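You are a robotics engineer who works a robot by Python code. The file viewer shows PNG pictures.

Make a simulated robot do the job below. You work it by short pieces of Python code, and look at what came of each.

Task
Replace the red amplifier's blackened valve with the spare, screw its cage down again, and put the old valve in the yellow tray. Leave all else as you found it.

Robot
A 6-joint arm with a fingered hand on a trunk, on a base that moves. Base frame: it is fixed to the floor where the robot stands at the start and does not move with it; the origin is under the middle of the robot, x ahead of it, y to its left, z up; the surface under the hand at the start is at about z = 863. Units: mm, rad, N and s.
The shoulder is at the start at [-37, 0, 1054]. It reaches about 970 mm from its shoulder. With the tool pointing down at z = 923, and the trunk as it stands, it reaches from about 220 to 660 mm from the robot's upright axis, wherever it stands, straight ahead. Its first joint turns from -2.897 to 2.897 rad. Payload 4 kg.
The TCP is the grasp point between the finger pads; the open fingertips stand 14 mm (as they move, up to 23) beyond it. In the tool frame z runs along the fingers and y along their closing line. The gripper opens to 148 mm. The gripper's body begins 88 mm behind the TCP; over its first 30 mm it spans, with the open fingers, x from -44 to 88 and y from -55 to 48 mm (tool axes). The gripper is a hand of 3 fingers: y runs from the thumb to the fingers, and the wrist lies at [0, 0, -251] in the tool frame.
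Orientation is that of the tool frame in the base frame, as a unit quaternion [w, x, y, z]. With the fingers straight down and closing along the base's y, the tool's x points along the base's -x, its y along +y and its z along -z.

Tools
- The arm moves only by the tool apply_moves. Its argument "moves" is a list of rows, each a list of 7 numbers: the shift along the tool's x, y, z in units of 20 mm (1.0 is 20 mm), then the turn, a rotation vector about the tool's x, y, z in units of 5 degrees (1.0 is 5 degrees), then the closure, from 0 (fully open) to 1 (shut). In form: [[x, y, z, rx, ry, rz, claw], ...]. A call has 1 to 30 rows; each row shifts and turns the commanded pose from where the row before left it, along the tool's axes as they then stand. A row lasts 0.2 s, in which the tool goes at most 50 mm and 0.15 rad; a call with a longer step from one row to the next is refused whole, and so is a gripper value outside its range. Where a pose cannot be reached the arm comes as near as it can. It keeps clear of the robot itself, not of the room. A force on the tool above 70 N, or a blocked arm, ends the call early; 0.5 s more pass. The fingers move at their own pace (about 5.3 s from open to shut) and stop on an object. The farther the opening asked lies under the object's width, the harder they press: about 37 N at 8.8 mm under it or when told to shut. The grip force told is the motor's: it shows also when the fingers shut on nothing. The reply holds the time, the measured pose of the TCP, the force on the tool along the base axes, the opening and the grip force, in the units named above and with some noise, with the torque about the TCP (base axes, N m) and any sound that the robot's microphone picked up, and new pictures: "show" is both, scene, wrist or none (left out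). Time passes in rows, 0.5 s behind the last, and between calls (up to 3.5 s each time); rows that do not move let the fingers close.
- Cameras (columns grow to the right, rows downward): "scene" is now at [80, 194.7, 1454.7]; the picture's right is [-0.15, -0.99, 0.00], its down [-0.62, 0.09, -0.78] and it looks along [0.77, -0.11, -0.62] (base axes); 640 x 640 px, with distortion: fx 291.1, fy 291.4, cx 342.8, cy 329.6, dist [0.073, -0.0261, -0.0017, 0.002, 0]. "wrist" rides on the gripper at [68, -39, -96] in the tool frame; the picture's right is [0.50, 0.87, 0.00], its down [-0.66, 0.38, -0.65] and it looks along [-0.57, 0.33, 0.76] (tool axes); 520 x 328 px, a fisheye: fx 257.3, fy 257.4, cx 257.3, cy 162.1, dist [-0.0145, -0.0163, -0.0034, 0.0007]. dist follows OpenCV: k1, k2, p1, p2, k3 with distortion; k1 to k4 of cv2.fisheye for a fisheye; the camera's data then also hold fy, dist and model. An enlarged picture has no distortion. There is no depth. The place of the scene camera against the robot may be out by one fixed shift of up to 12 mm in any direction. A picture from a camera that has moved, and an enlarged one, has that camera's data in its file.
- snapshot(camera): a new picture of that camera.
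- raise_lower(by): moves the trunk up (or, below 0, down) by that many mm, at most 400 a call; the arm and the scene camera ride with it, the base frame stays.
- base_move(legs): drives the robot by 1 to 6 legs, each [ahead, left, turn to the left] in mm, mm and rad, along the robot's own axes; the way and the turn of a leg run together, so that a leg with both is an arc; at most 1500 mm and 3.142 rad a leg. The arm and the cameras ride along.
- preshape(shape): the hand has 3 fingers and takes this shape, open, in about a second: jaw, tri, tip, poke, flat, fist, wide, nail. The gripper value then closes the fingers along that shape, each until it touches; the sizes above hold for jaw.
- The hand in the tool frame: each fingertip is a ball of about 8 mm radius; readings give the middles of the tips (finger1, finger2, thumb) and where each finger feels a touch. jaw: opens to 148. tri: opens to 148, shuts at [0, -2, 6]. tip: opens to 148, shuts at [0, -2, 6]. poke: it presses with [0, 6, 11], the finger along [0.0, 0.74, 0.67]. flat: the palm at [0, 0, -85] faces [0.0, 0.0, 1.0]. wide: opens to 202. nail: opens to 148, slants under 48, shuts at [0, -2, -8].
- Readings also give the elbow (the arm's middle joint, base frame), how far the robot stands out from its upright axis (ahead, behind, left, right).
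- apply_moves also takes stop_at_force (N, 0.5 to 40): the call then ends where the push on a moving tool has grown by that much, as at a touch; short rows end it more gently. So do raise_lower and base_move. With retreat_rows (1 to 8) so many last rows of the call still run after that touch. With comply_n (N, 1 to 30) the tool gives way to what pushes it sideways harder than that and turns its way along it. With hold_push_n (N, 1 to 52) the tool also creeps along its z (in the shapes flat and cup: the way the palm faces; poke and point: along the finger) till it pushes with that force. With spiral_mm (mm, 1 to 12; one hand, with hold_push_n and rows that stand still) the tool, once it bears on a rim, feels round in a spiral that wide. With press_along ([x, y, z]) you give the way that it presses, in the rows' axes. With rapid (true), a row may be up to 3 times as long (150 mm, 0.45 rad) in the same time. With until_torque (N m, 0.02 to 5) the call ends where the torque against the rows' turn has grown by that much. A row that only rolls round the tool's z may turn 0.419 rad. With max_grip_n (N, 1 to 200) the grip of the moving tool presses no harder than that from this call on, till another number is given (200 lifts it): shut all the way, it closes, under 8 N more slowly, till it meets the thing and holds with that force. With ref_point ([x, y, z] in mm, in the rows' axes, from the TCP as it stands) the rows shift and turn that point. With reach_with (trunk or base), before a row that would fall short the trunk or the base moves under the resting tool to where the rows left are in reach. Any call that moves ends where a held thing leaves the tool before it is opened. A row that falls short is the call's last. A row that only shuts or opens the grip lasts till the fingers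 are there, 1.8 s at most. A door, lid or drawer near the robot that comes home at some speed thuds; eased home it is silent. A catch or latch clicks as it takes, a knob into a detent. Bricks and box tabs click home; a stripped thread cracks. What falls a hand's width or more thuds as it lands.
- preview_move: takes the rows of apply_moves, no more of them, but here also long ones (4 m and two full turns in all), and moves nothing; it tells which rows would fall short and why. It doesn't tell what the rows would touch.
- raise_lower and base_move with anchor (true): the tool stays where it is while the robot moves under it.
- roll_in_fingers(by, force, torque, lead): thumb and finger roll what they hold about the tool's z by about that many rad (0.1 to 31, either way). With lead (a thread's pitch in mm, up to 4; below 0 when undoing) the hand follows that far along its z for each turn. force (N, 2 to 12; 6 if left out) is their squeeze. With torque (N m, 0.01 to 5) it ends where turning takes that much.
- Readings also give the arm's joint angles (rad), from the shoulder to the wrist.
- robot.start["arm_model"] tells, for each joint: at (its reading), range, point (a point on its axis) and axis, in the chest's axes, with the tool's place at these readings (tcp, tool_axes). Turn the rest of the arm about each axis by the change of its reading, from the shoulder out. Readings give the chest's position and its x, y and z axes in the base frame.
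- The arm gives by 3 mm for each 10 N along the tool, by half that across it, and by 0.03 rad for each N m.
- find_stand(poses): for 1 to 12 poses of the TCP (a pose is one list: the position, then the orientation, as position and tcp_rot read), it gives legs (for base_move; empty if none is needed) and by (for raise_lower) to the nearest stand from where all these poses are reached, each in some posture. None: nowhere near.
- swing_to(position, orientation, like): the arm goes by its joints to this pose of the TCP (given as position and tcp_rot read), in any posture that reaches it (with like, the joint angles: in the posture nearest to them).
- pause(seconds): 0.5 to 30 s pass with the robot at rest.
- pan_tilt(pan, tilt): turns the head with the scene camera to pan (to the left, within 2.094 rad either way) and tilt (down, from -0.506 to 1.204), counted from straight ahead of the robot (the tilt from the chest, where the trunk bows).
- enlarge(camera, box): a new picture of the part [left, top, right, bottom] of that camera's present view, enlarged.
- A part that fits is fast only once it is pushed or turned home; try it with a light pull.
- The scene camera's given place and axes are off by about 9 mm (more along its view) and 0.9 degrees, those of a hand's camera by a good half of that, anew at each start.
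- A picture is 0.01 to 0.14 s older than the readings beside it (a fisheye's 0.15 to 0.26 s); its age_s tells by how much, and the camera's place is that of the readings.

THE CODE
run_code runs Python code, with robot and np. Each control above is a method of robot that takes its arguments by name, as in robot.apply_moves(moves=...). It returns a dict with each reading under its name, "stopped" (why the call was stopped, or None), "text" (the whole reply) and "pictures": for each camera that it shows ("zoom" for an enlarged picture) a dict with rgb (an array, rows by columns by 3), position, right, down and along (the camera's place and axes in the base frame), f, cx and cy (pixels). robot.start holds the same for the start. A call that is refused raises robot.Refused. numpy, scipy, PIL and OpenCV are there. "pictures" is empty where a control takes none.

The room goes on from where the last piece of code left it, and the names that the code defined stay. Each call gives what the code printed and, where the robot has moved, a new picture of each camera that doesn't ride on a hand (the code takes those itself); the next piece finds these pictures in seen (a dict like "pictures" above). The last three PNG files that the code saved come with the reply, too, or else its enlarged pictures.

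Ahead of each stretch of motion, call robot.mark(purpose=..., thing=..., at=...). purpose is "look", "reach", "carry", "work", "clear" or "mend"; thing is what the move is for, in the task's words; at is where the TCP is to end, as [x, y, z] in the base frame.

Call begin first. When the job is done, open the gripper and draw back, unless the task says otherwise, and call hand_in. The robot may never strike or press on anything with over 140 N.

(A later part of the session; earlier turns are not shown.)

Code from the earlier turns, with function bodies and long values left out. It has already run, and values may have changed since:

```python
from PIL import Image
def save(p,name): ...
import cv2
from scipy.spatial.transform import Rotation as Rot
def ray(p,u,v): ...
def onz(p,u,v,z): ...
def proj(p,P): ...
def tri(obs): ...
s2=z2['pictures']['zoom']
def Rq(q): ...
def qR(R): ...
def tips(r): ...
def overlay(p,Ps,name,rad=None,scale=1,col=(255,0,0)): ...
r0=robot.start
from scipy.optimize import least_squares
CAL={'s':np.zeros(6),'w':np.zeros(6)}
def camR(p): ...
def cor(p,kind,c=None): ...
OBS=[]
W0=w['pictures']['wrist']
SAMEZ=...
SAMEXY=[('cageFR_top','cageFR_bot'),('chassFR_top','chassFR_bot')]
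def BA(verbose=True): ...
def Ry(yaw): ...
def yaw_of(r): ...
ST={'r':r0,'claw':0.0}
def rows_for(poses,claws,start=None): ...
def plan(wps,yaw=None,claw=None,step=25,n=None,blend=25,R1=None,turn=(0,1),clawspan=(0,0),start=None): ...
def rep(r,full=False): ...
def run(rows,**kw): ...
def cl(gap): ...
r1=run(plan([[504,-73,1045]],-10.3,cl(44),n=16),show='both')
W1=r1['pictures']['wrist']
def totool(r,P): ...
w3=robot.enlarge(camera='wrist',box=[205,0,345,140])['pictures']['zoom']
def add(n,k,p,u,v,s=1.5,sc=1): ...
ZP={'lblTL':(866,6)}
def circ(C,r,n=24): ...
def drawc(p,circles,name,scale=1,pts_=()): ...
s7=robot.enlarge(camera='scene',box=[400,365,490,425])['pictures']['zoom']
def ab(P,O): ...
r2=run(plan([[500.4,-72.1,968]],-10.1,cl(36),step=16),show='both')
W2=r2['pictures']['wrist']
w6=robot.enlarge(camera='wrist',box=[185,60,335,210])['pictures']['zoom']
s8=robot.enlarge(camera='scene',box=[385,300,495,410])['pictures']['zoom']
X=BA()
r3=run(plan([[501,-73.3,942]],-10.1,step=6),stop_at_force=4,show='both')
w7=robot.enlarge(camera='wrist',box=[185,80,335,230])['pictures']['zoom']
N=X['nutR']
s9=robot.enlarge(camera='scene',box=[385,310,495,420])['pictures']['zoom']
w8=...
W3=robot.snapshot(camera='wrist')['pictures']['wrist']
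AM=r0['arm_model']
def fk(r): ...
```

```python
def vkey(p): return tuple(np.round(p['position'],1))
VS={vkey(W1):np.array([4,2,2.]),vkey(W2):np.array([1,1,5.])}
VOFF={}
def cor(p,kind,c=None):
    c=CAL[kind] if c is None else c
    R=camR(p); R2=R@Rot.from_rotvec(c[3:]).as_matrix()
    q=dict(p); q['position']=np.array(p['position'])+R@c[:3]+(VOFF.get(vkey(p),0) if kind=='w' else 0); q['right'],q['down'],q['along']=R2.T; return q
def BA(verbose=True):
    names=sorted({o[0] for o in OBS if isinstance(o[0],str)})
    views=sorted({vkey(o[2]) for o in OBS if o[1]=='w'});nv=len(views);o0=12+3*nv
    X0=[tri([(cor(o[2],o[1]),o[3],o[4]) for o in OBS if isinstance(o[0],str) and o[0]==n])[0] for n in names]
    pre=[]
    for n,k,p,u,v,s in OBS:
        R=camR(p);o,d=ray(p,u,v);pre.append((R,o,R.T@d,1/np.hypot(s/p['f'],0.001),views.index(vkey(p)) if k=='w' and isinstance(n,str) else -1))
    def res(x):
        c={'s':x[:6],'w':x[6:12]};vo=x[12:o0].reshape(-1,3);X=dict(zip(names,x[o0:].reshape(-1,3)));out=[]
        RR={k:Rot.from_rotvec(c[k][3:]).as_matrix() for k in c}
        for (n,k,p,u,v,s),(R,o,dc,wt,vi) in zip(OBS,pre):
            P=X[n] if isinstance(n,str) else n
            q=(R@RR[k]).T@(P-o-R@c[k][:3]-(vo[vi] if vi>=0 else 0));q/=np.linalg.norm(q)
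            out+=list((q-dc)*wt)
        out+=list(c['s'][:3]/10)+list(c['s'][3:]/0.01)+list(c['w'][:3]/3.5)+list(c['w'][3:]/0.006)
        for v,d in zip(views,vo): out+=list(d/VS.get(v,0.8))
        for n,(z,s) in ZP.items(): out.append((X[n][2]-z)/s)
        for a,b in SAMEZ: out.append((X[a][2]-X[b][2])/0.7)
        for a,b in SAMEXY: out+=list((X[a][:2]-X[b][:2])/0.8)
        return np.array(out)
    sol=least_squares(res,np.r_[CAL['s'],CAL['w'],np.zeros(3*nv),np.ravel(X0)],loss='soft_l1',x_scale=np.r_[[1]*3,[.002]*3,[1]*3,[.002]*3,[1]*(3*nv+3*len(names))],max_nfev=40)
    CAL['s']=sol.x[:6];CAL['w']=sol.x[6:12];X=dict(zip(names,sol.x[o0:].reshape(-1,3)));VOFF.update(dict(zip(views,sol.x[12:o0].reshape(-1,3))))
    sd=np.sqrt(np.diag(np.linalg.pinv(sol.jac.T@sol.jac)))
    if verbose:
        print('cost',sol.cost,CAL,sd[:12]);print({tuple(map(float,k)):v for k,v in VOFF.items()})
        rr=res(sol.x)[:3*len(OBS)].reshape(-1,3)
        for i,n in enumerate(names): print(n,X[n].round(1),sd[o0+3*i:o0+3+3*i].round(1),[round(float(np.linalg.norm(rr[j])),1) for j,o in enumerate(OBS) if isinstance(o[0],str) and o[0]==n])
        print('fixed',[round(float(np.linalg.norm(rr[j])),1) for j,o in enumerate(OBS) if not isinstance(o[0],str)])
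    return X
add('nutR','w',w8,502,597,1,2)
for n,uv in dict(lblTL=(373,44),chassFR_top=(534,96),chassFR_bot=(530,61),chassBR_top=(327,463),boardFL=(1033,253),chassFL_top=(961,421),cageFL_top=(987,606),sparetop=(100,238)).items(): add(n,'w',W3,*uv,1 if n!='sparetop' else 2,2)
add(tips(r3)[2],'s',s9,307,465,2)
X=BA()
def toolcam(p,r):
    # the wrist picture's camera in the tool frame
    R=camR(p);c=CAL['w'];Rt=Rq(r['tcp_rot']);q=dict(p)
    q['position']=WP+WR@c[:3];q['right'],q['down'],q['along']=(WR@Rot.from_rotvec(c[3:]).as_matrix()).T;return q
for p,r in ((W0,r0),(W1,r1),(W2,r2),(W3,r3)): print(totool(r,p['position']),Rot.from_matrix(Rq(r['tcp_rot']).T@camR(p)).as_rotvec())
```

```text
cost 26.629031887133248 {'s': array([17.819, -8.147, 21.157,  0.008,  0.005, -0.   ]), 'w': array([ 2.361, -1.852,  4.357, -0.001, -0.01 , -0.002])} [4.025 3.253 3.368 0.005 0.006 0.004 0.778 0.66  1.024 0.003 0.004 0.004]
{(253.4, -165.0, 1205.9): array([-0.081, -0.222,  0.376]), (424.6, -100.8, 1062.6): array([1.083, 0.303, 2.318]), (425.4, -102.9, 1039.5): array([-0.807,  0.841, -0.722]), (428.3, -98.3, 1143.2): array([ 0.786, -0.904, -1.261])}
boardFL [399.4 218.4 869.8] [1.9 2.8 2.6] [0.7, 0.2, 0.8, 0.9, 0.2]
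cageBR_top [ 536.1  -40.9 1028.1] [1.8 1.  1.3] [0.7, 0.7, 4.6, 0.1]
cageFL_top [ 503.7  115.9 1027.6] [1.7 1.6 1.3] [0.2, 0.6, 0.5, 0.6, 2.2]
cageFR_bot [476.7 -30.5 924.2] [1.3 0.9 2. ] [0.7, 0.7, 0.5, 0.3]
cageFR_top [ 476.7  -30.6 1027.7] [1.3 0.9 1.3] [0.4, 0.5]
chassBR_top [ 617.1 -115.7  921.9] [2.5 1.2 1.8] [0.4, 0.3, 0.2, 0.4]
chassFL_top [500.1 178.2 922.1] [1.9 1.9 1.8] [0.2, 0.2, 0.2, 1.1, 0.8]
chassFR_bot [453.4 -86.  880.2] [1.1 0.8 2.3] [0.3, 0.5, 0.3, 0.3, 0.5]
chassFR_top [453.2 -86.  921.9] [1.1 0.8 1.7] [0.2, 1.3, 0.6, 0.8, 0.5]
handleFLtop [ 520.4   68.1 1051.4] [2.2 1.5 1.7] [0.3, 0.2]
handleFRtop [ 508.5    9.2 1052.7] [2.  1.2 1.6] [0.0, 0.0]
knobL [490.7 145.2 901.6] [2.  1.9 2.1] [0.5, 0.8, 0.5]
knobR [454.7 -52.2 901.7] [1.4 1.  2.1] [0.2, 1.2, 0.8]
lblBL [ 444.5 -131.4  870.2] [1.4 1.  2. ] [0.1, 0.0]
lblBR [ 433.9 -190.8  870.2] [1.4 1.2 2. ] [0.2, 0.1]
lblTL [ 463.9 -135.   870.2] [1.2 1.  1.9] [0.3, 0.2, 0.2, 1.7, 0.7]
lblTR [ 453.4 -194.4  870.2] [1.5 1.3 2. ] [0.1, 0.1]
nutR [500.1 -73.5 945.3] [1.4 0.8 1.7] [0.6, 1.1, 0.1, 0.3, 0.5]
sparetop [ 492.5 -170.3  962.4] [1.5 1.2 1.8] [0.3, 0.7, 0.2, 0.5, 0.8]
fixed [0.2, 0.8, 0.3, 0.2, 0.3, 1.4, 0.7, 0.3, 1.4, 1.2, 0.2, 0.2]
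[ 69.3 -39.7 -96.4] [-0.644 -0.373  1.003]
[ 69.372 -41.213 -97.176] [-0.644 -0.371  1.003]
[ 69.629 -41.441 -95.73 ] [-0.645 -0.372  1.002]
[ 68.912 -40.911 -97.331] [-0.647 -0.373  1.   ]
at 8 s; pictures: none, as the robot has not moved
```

```python
WP=np.array([69.3,-40.8,-96.7]);WR=Rot.from_rotvec([-0.645,-0.372,1.002]).as_matrix()
def rel(d,n=1,claw=None,R=None):
    R=Rq(ST['r']['tcp_rot']) if R is None else R
    c=ST['claw'] if claw is None else claw
    return [[*map(float,R.T@np.array(d,float)/20/n),0.,0.,0.,float(c)] for _ in range(n)]
def still(n=1,claw=None): return rel([0,0,0],n,claw)
robot.mark(purpose='work',thing="the cage's right thumb nut",at=[500,-74,960])
r4=run(rel([0,0.4,2.3],2,cl(31)))
def nutpic(name=None,box=[185,80,335,230]):
    p=robot.enlarge(camera='wrist',box=box)['pictures']['zoom']
    if name: overlay(p,[],name,None,2)
    return p
n0=nutpic('a.png')
r5=rep(robot.roll_in_fingers(by=-6.28,lead=-1.5,force=8),True)
n1=nutpic('b.png')
```

```text
{'stopped': None, 'clock': 8.9, 'position': [499.0, -75.3, 944.5], 'contact_force': [0.6, 0.3, -1.3], 'ft_torque': [0.0, -0.02, 0.02], 'finger_gap': 28.5, 'grip_force': 0.1, 'fingertips': [[20.3, 12.1, 6.0], [-20.3, 11.3, 6.5], [0.5, -23.7, 6.4]], "joints allow a turn about the tool's z of": [4.538, -1.396]} ypr [-10.1   -0.12  -0.1 ]
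clock: 28.5
position: [515.2, -98.7, 945.3]
tcp_rot: [-0.002, -0.555, 0.831, 0.034]
contact_force: [-0.1, -0.3, 0.3]
mean force: [0.96, -0.09, 1.1]
ft_torque: [-0.01, 0.0, -0.02]
finger_gap: 0.0
grip_force: 36.5
shape: tip
fingertips: [[0.8, 6.2, 5.2], [-8.7, 1.2, 6.8], [-0.5, -3.0, 5.2]]
joint angles: [0.211, 0.464, 0.0, 1.442, 0.091, 1.115, -2.997]
elbow: [214.6, -40.7, 1331.3]
trunk travel left (down, up): [-205.0, 112.0]
robot x, y, heading: [0.8, -1.4, 0.004]
stands out: [577.0, 308.0, 346.0, 260.0]
chest position: [-66.0, 1.0, 1058.2]
chest axes: [[0.9842, 0.0, -0.1769], [0.0, 1.0, 0.0], [0.1769, 0.0, 0.9842]]
head pan, tilt: [-0.147, 0.674]
fingers rolled: -0.733
strokes: 2
stopped: the grip shut on nothing
at 29 s; pictures: scene, a.png, b.png
```

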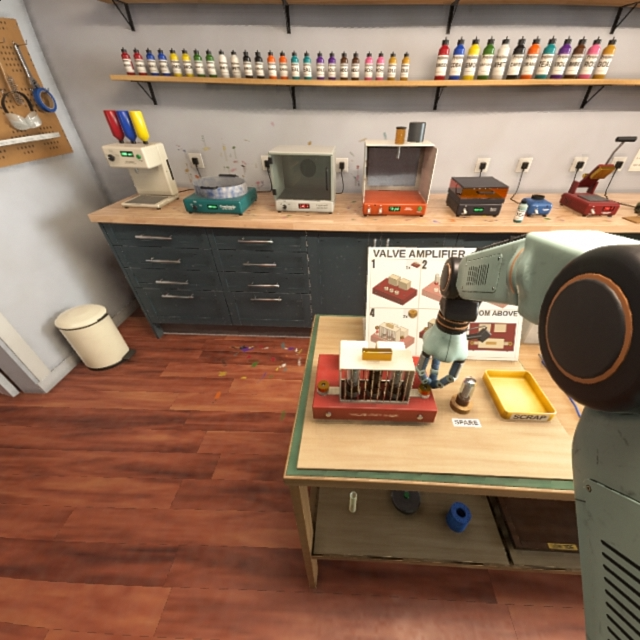

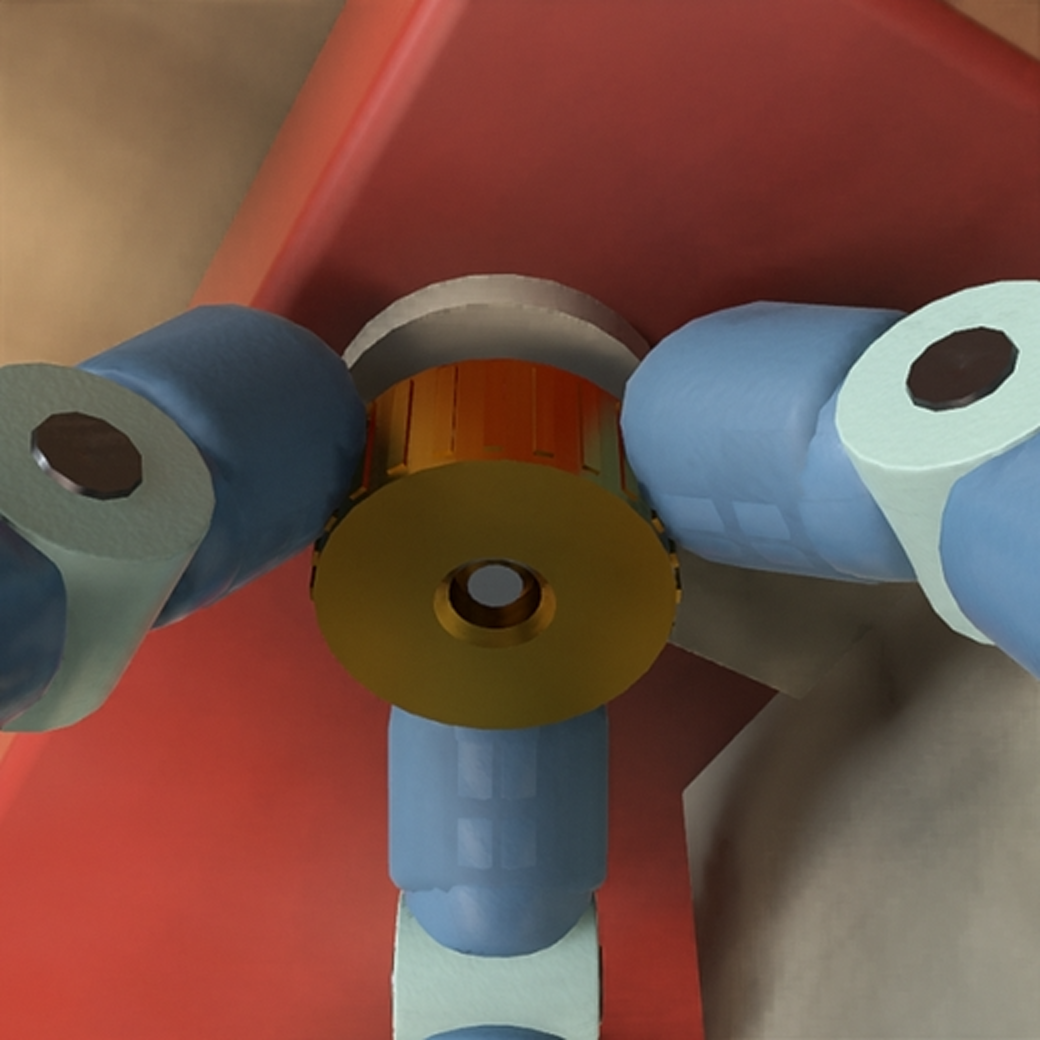

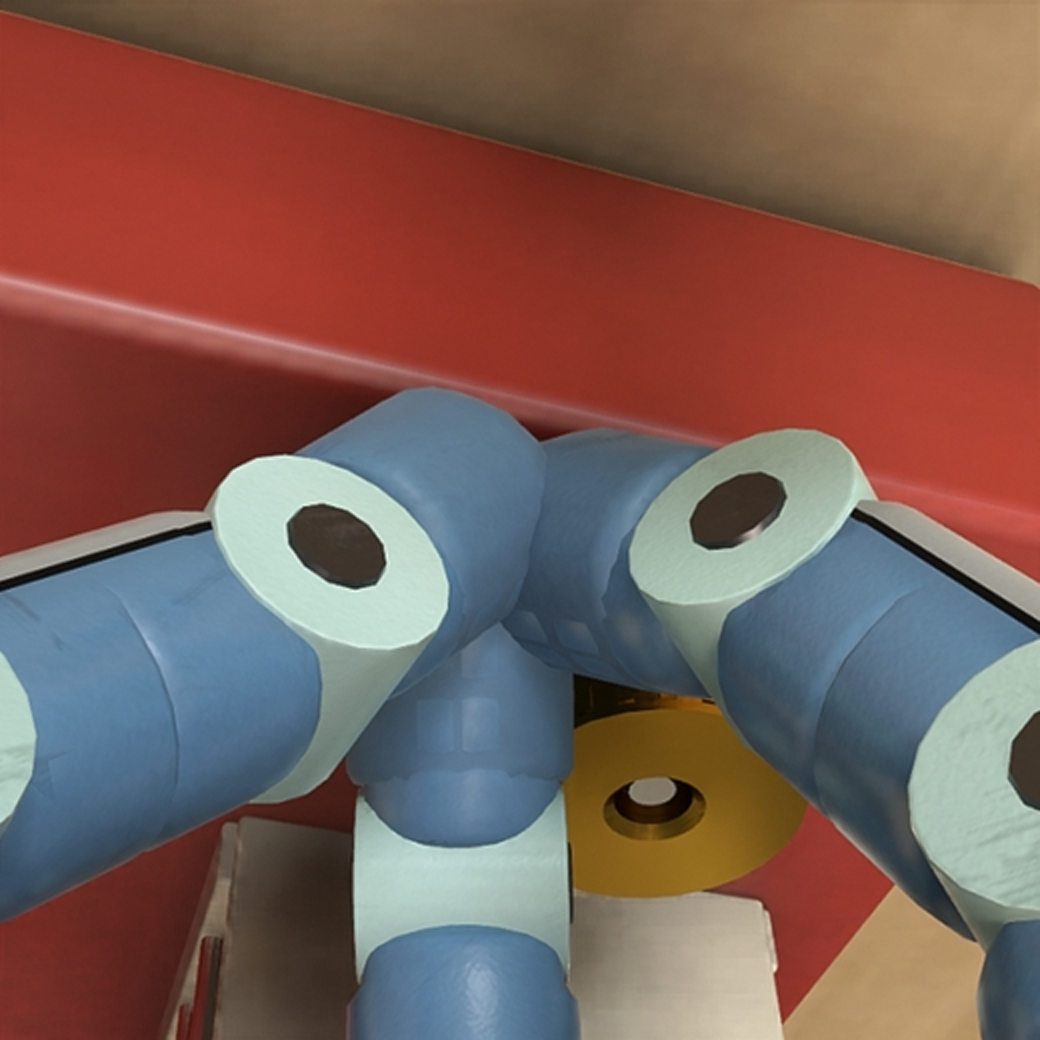

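```python
print(yaw_of(r5))
s10=robot.enlarge(camera='scene',box=[305,315,445,445])['pictures']['zoom']
s11=robot.enlarge(camera='scene',box=[385,320,495,430])['pictures']['zoom']
W4=robot.snapshot(camera='wrist')['pictures']['wrist']
print(s10['position'],s2['position'])
Image.fromarray(np.hstack([s10['rgb'],(s10['rgb']//2+s2['rgb']//2)])).save('a.png')
overlay(cor(s11,'s'),list(X.values()),'b.png',None,1.6)
overlay(cor(W4,'w'),list(X.values()),'c.png',None,2)
```

```text
[67.418 -1.973  3.37 ]
[  80.   194.6 1454.7] [  80.   194.7 1454.7]
at 29 s; pictures: a.png, b.png, c.png
```

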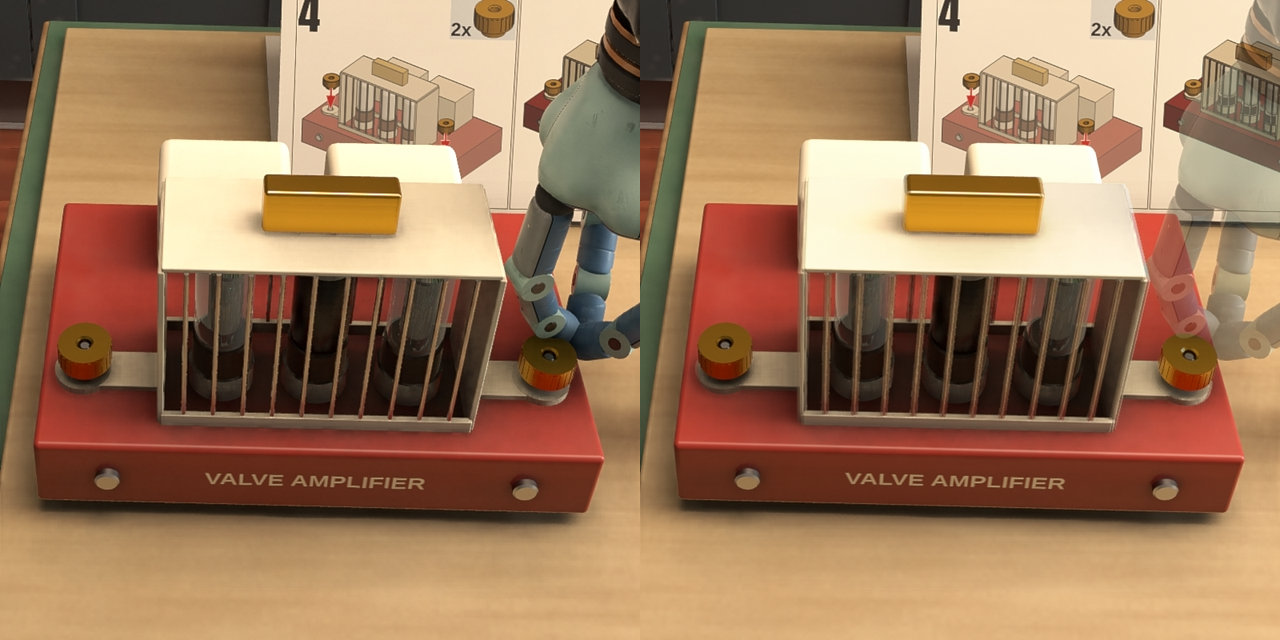

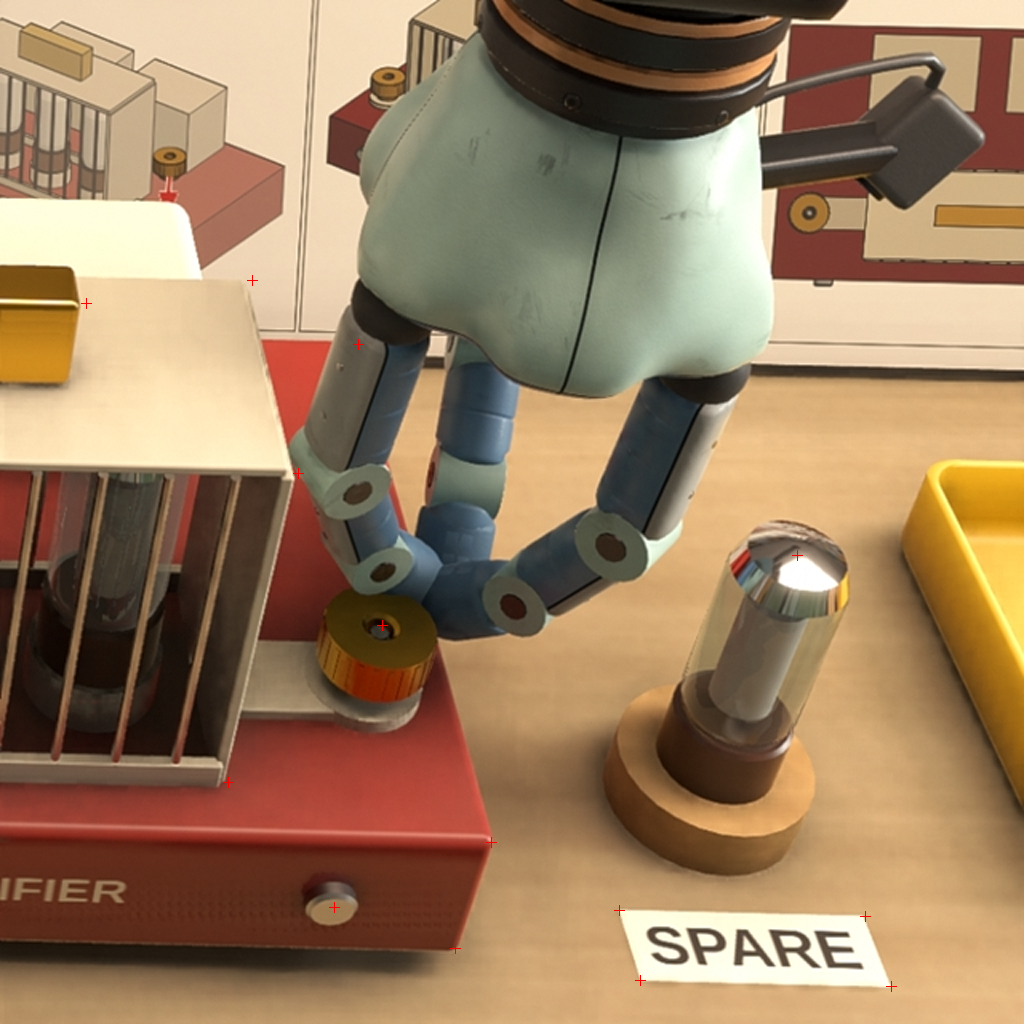

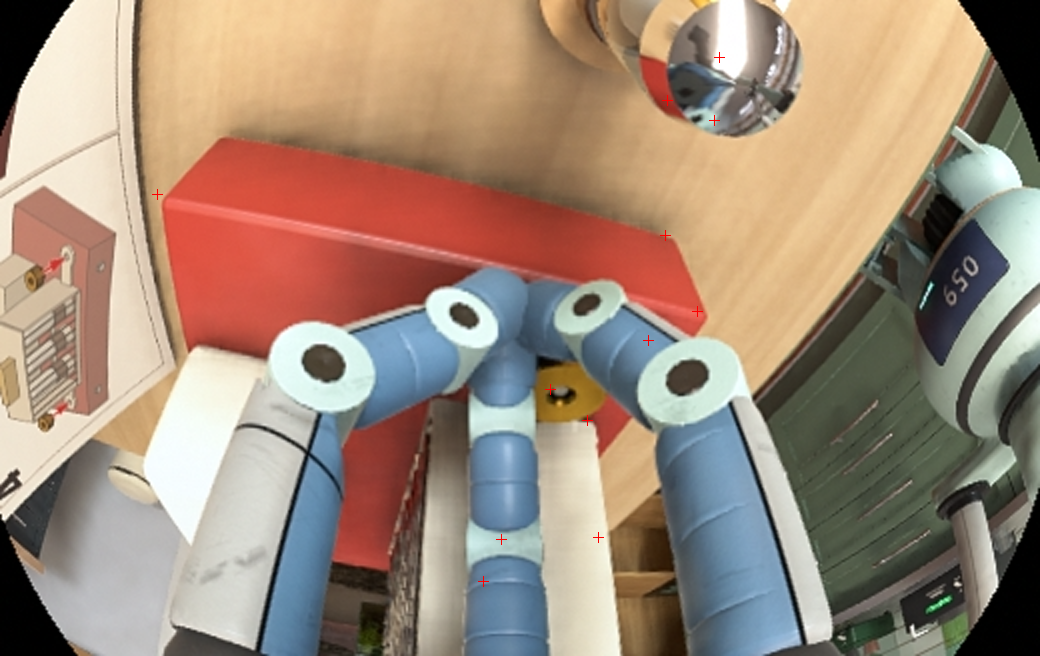

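```python
s12=robot.enlarge(camera='scene',box=[400,365,490,425])['pictures']['zoom']
def crop(p,c,h,sc):
    return cv2.resize(p['rgb'][c[1]-h:c[1]+h,c[0]-h:c[0]+h],None,fx=sc,fy=sc,interpolation=cv2.INTER_CUBIC)
a=crop(s7,(178,285),75,4);b=crop(s12,(178,285),75,4)
Image.fromarray(np.hstack([a,b])).save('a.png')
a=crop(s2,(85,355),50,6);b=crop(s10,(85,355),50,6)
Image.fromarray(np.hstack([a,b])).save('b.png')
w9=robot.enlarge(camera='wrist',box=[250,165,315,230])['pictures']['zoom'];overlay(w9,[],'c.png',None,1.5)
```

```text
at 29 s; pictures: a.png, b.png, c.png
```

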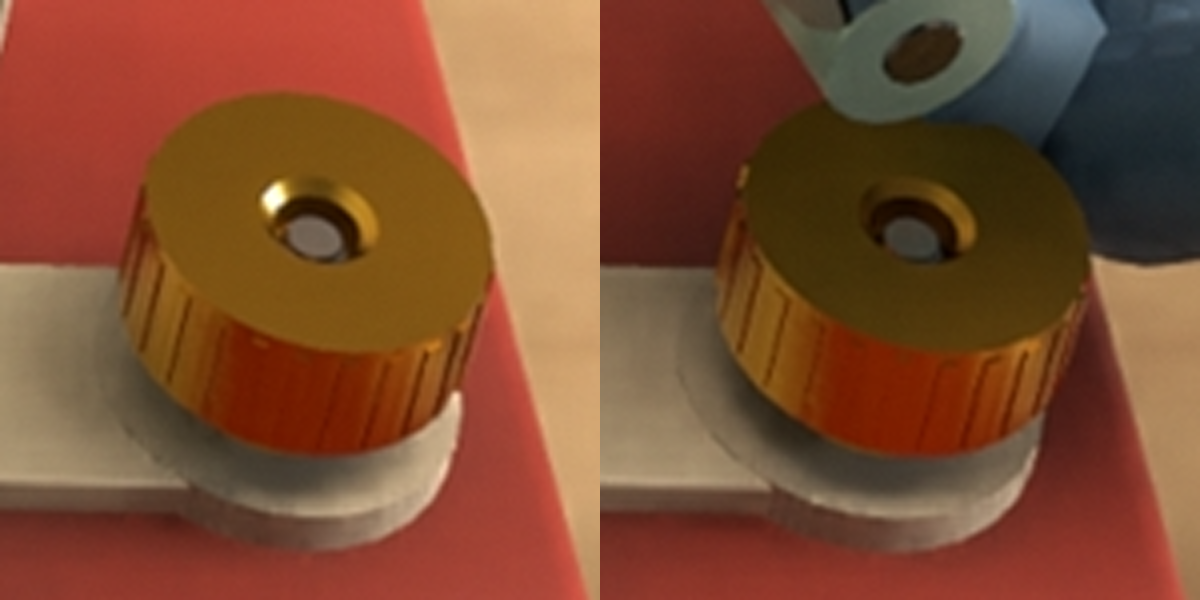

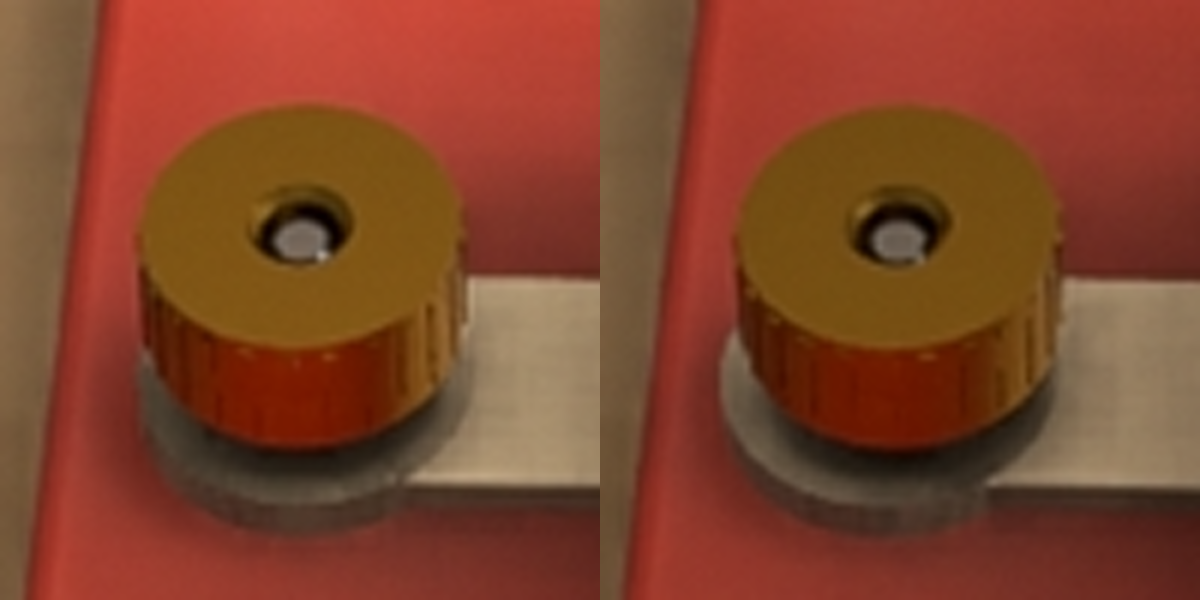

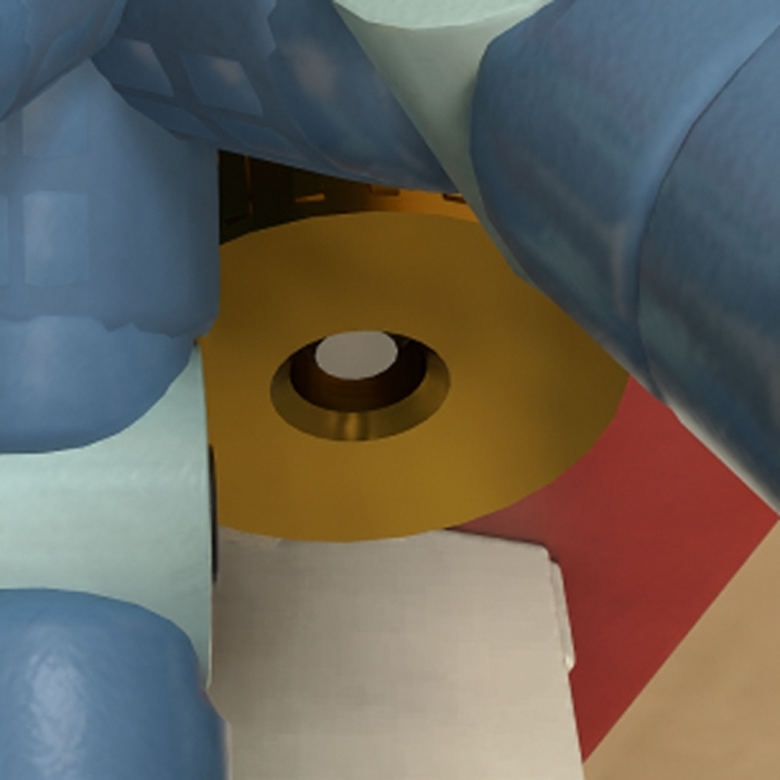

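```python
def chain(keys,start=None):
    # keys: (pos, R or yaw, claw, rows); smooth interpolation through them
    from scipy.interpolate import PchipInterpolator
    r=ST['r']; P0,Ra=(np.array(r['position'],float),Rq(r['tcp_rot'])) if start is None else start
    ts=[0];Ps=[P0];rv=[np.zeros(3)];cs=[ST['claw']]
    for P,R,c,n in keys:
        R=Ry(R) if np.isscalar(R) else R
        ts.append(ts[-1]+n);Ps.append(np.array(P,float));rv.append(Rot.from_matrix(Ra.T@R).as_rotvec());cs.append(cs[-1] if c is None else c)
    t=np.arange(1,ts[-1]+1)
    tt=[-1]+ts+[ts[-1]+1]
    f=lambda a:PchipInterpolator(tt,np.array([a[0]]+list(a)+[a[-1]]))(t)
    return rows_for([(P,Ra@Rot.from_rotvec(v).as_matrix()) for P,v in zip(f(Ps),f(rv))],np.clip(f(cs),0,1),(P0,Ra))
ST['claw']=1.0
NR=np.array([500.1,-73.8,945.3])
robot.mark(purpose='mend',thing="the cage's right thumb nut",at=[500,-74,945])
rows=chain([([515,-108,974],64,0.97,4),([508,-110,980],20,0.88,7),([503,-95,976],-14,cl(38),7),([500.1,-73.8,964],-18,cl(38),5)])
rows+=[[0,0,0,0,0,0,rows[-1][6]]]
print(np.abs(np.array(rows)).max(0),robot.preview_move(moves=rows)['text'])
r6=run(rows)
def tc(p):
    c=CAL['w'];q=dict(p);q['position']=WP+WR@c[:3];q['right'],q['down'],q['along']=(WR@Rot.from_rotvec(c[3:]).as_matrix()).T;return q
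n2=robot.enlarge(camera='wrist',box=[185,60,335,210])['pictures']['zoom']
drawc(cor(n2,'w'),[(NR,13.3),(NR,4.4)],'a.png',2)
```

```text
[0.138 0.258 0.492 0.233 0.13  1.581 0.997] every row is in reach
fingertips at the last pose, as now bent (base frame): [[501.0, -68.0, 960.0], [508.0, -76.0, 959.0], [500.0, -77.0, 960.0]]
{'stopped': None, 'clock': 33.4, 'position': [499.4, -75.0, 964.1], 'contact_force': [0.5, -0.1, 0.6], 'ft_torque': [-0.01, -0.01, -0.01], 'finger_gap': 37.7, 'grip_force': 0.0, 'fingertips': [[22.7, 13.0, 6.1], [-23.1, 13.3, 6.7], [-0.4, -26.6, 6.3]], "joints allow a turn about the tool's z of": [4.363, -1.571]} ypr [-18.53  -0.26  -0.19]
at 33 s; pictures: scene, a.png
```

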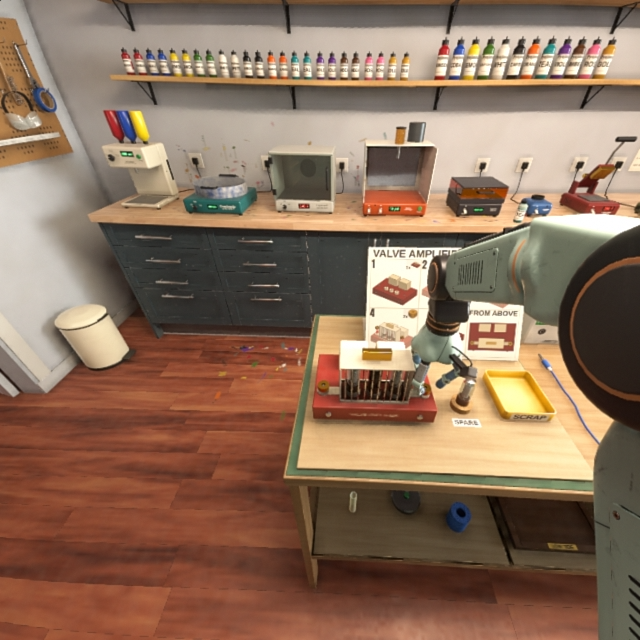

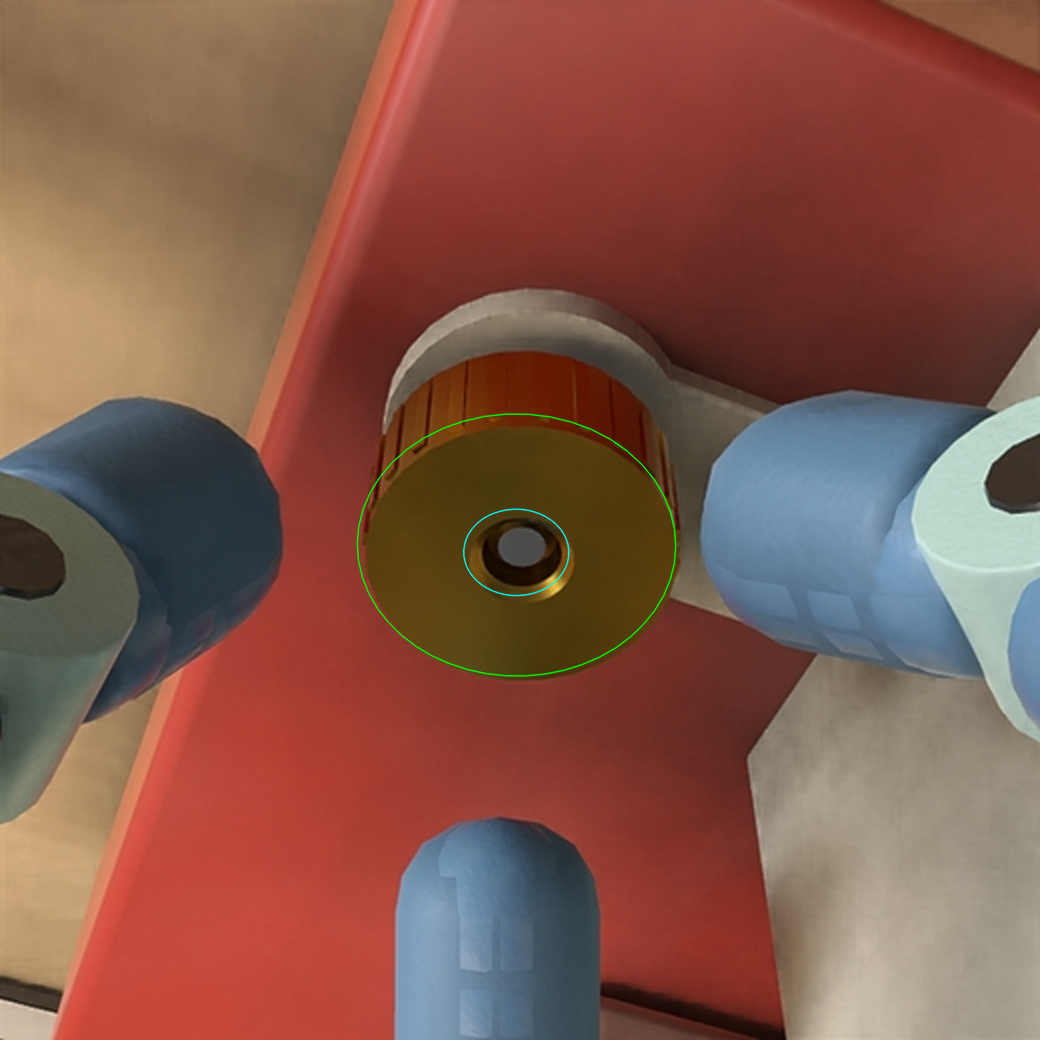

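```python
pt=onz(tc(n2),521/2-.25,560/2-.25,18.8);print(pt)
d=Rq(r6['tcp_rot'])@pt
r7=run(rel([d[0],d[1],-6],1)+rel([0,0,-11],2,cl(34))+rel([0,0,-2],1,cl(34)))
r7=run(still(1,1.0)+still(2,1.0),max_grip_n=10)
n3=nutpic('a.png')
```

```text
[ 1.216  1.693 18.8  ]
{'stopped': None, 'clock': 34.6, 'position': [500.2, -72.7, 946.2], 'contact_force': [-0.3, -0.7, 0.1], 'ft_torque': [0.02, 0.02, 0.06], 'finger_gap': 33.3, 'grip_force': 0.1, 'fingertips': [[21.8, 12.1, 5.9], [-21.2, 11.7, 5.3], [0.2, -24.9, 6.3]], "joints allow a turn about the tool's z of": [4.363, -1.571]} ypr [-18.53  -0.26  -0.19]
{'stopped': None, 'clock': 36.2, 'position': [500.3, -72.7, 946.1], 'contact_force': [-0.2, 0.2, -0.4], 'mean force': [-0.07, 0.14, 0.29], 'ft_torque': [0.0, 0.0, -0.01], 'finger_gap': 21.7, 'grip_force': 6.9, 'fingertips': [[15.1, 8.8, 5.7], [-15.0, 8.5, 6.0], [-0.1, -20.6, 6.1]], 'touch': [[10.6, 4.6, 6.0], [-10.2, 5.9, 6.0], [-1.1, -15.7, 5.6]], "joints allow a turn about the tool's z of": [4.363, -1.571]} ypr [-18.53  -0.26  -0.19]
at 36 s; pictures: scene, a.png
```

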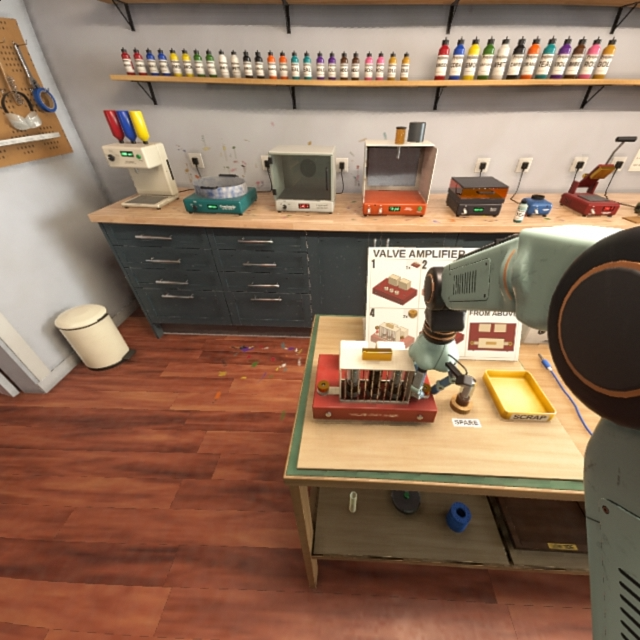

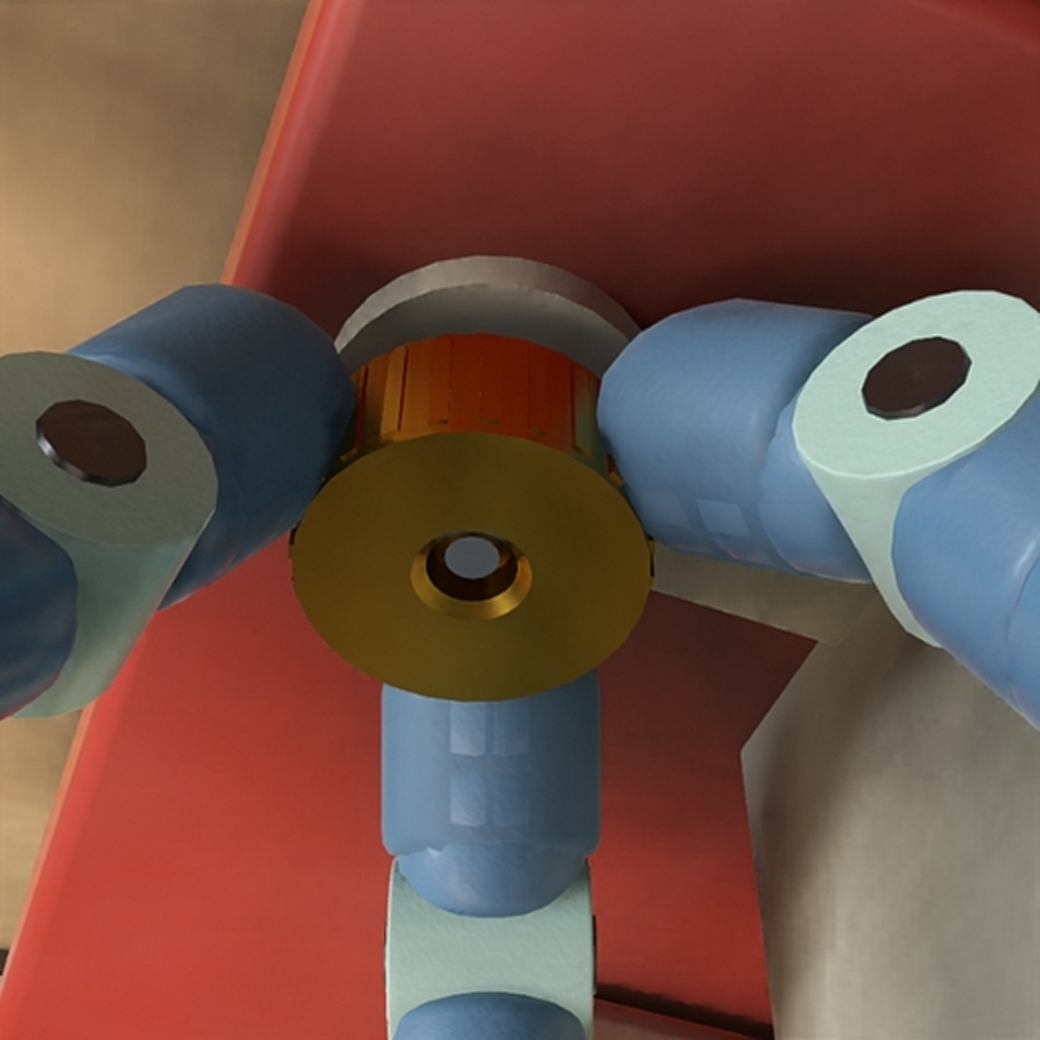

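```python
robot.mark(purpose='work',thing="the cage's right thumb nut",at=[500,-74,950])
try:
    r8=rep(robot.roll_in_fingers(by=-0.22,force=8),True)
    print(yaw_of(r8))
    n4=nutpic('a.png')
except robot.Refused as e: print(e)
```

```text
clock: 39.6
position: [500.3, -72.7, 945.7]
tcp_rot: [0.003, 0.05, 0.999, -0.001]
contact_force: [-0.3, 0.4, -0.2]
mean force: [-0.13, 0.17, 0.21]
ft_torque: [0.0, 0.01, 0.0]
finger_gap: 33.2
grip_force: 0.0
shape: tip
fingertips: [[21.2, 11.8, 6.3], [-21.8, 12.0, 5.8], [0.3, -23.6, 5.6]]
joint angles: [0.141, 0.379, 0.0, 1.592, 0.026, 0.99, -1.625]
elbow: [190.9, -22.4, 1347.8]
trunk travel left (down, up): [-205.0, 112.0]
robot x, y, heading: [0.8, -1.4, 0.004]
stands out: [563.0, 308.0, 346.0, 260.0]
chest position: [-66.0, 1.0, 1058.2]
chest axes: [[0.9842, 0.0, -0.1769], [0.0, 1.0, 0.0], [0.1769, 0.0, 0.9842]]
head pan, tilt: [-0.147, 0.674]
fingers rolled: -0.227
strokes: 1
[-5.73  -0.349 -0.097]
at 40 s; pictures: scene, a.png
```

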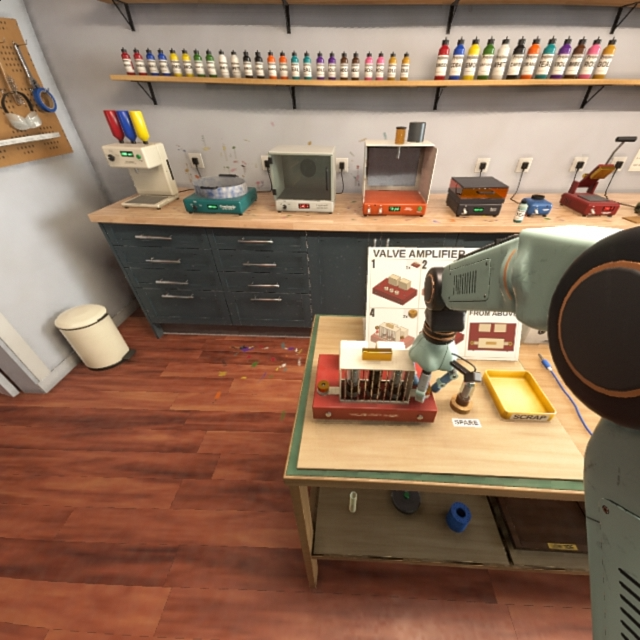

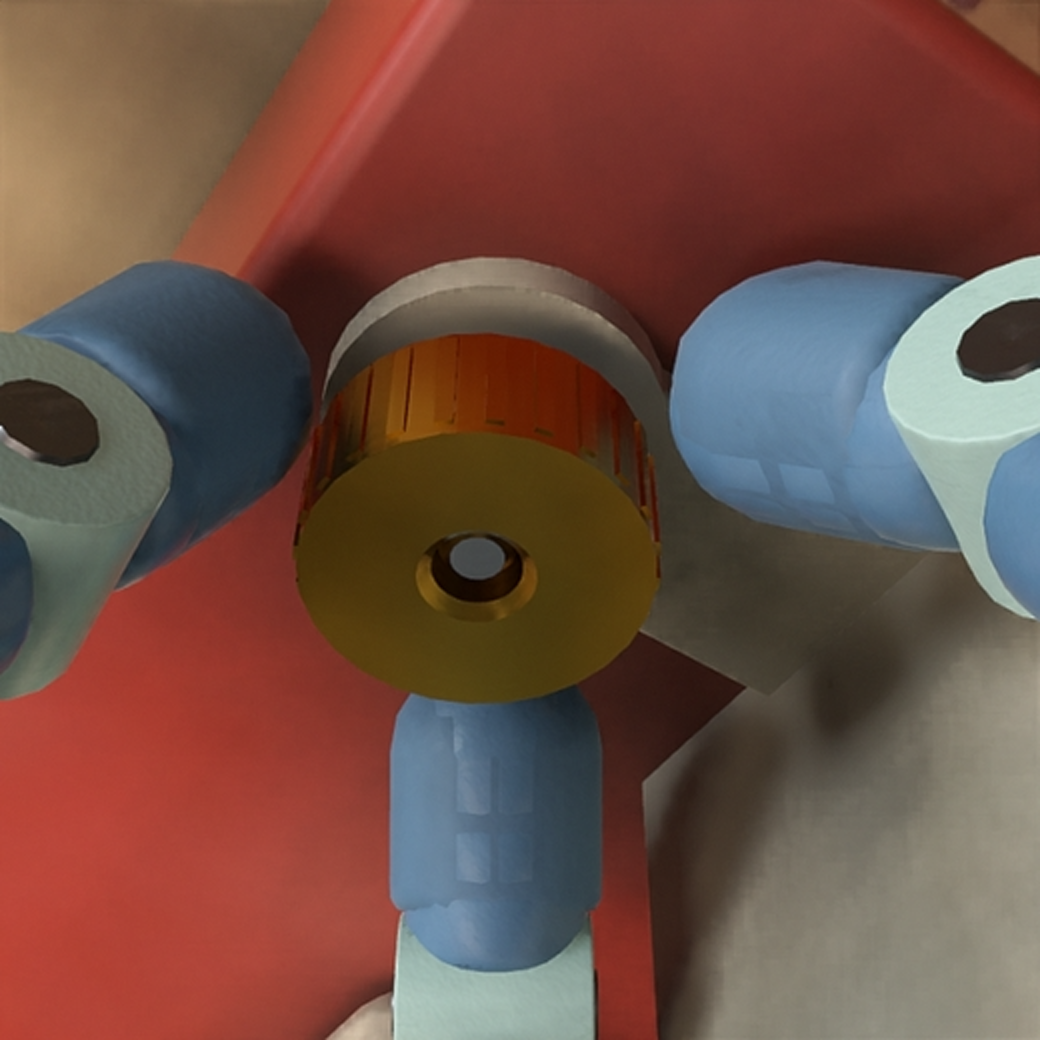

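```python
ST['claw']=cl(33.3)
def orbit(loops,sgn,c=7.0,per=12,centre=(0,0),rise=0.,dyaw=0.,claw=None):
    # tool frame; sgn=+1: hand circles clockwise seen from above, which undoes the nut
    claw=ST['claw'] if claw is None else claw
    C=np.array([centre[0],centre[1],0.]);n=int(round(loops*per))
    Rb=Rot.from_euler('z',-dyaw,degrees=True).as_matrix()
    Ps=[C+Rb@np.array([0,-c*0.6,0])]
    for i in range(1,n+1):
        t=-np.pi/2+sgn*2*np.pi*i/per; cc=c if i<n else c*0.6
        Ps.append(C+Rb@np.array([cc*np.cos(t),cc*np.sin(t),-rise*i/n]))
    Ps.append(C+[0,0,-rise]);Ps.append(C+[0,0,-rise])
    return rows_for([(P,Rb) for P in Ps],[claw]*len(Ps),(np.zeros(3),np.eye(3)))
print(onz(tc(n4),477/2-.25,577/2-.25,0.5),onz(tc(n3),471/2-.25,575/2-.25,0.5))
r9=run(orbit(2,1,centre=(0,-1.8),dyaw=-4.4,rise=0.5),stop_at_force=20)
n5=nutpic('a.png')
```

```text
[-1.991 -0.32   0.5  ] [-2.042 -0.798  0.5  ]
{'stopped': None, 'clock': 45.2, 'position': [501.0, -75.0, 944.4], 'contact_force': [-0.1, 0.0, -0.2], 'ft_torque': [-0.02, 0.02, 0.01], 'finger_gap': 33.3, 'grip_force': 0.1, 'fingertips': [[21.2, 11.8, 6.3], [-22.4, 11.5, 6.0], [-0.1, -25.1, 6.2]], "joints allow a turn about the tool's z of": [4.538, -1.396]} ypr [-9.87 -0.25 -0.21]
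at 45 s; pictures: scene, a.png
```

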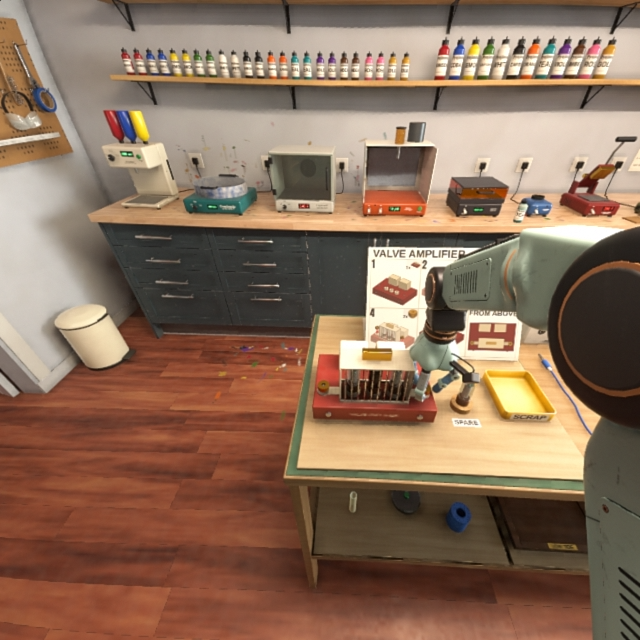

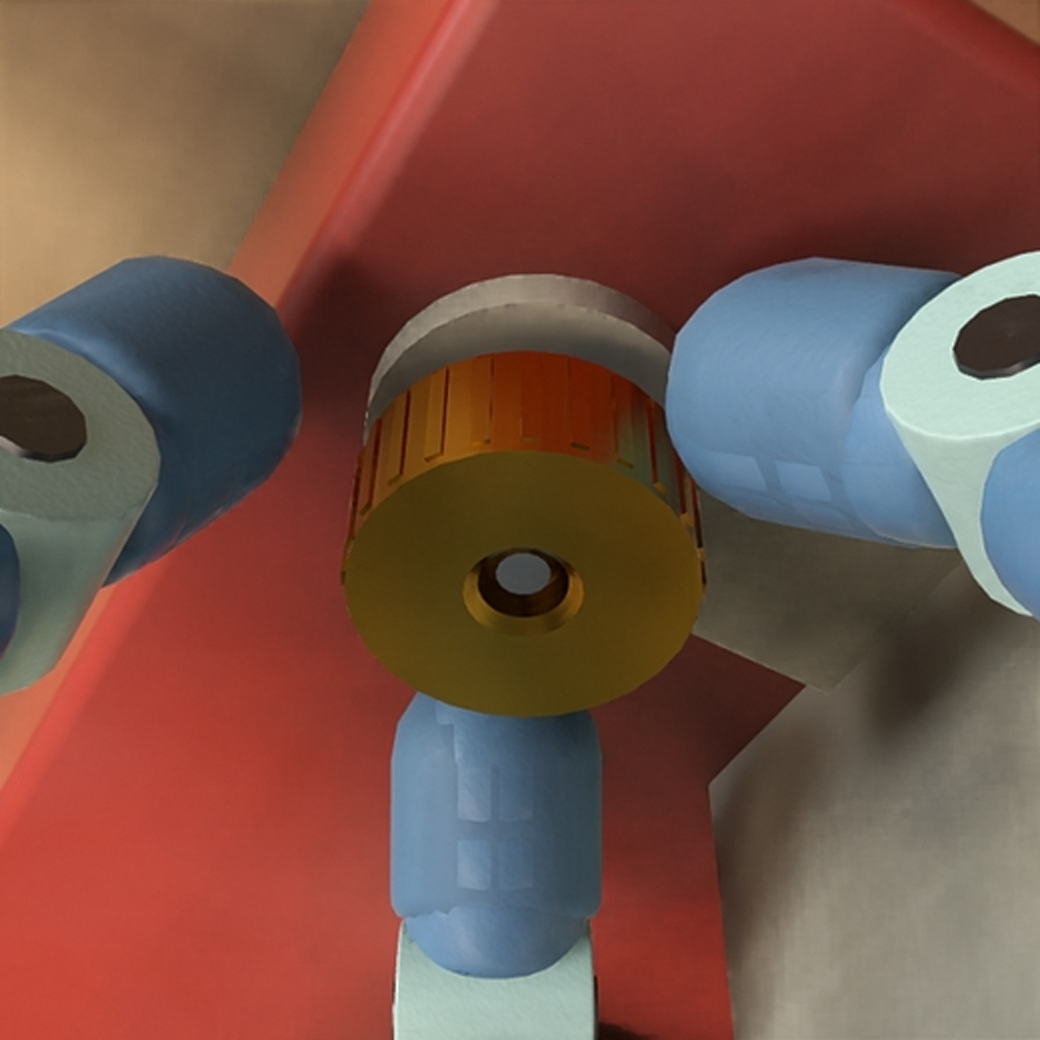

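```python
from scipy.ndimage import map_coordinates, gaussian_filter
def projN(p,Ps):
    q=np.asarray(Ps,float)-p['position'];z=q@p['along']
    return np.c_[p['cx']+p['f']*(q@p['right'])/z,p['cy']+p['f']*(q@p['down'])/z]
def rectify(p,C,half,ppm):
    g=(np.arange(int(2*half*ppm))+.5)/ppm-half
    e1=np.array(p['right'])*[1,1,0];e1/=np.linalg.norm(e1);e2=np.array(p['down'])*[1,1,0];e2-=e1*(e1@e2);e2/=np.linalg.norm(e2)
    U,V_=np.meshgrid(g,g);Ps=np.array(C)+U.reshape(-1,1)*e1+V_.reshape(-1,1)*e2
    uv=projN(p,Ps).astype(np.float32).reshape(len(g),len(g),2)
    return cv2.remap(p['rgb'],uv[...,0],uv[...,1],cv2.INTER_CUBIC)
ims=[]
for p,uv in ((n0,(495,603)),(n3,(471,575)),(n4,(477,577)),(n5,(523,591))):
    q=tc(p);C=onz(q,uv[0]/2-.25,uv[1]/2-.25,0.5);ims.append(np.clip(rectify(q,C,5.5,30)*1.6,0,255).astype(np.uint8))
Image.fromarray(np.hstack(ims)).save('a.png')
def unwrap(q,C,r=13,z0=-1,z1=13):
    th=np.radians(np.linspace(-90,30,960));zz=np.linspace(z0,z1,140)
    T_,Zz=np.meshgrid(th,zz);Ps=np.c_[C[0]+r*np.cos(T_.ravel()),C[1]+r*np.sin(T_.ravel()),C[2]+Zz.ravel()]
    uv=projN(q,Ps).astype(np.float32).reshape(140,960,2);return cv2.remap(q['rgb'],uv[...,0],uv[...,1],cv2.INTER_CUBIC)
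Image.fromarray(np.vstack([unwrap(tc(p),onz(tc(p),uv[0]/2-.25,uv[1]/2-.25,0.5)) for p,uv in ((n0,(495,603)),(n3,(471,575)),(n4,(477,577)),(n5,(523,591)))])).save('b.png')
```

```text
at 45 s; pictures: a.png, b.png
```

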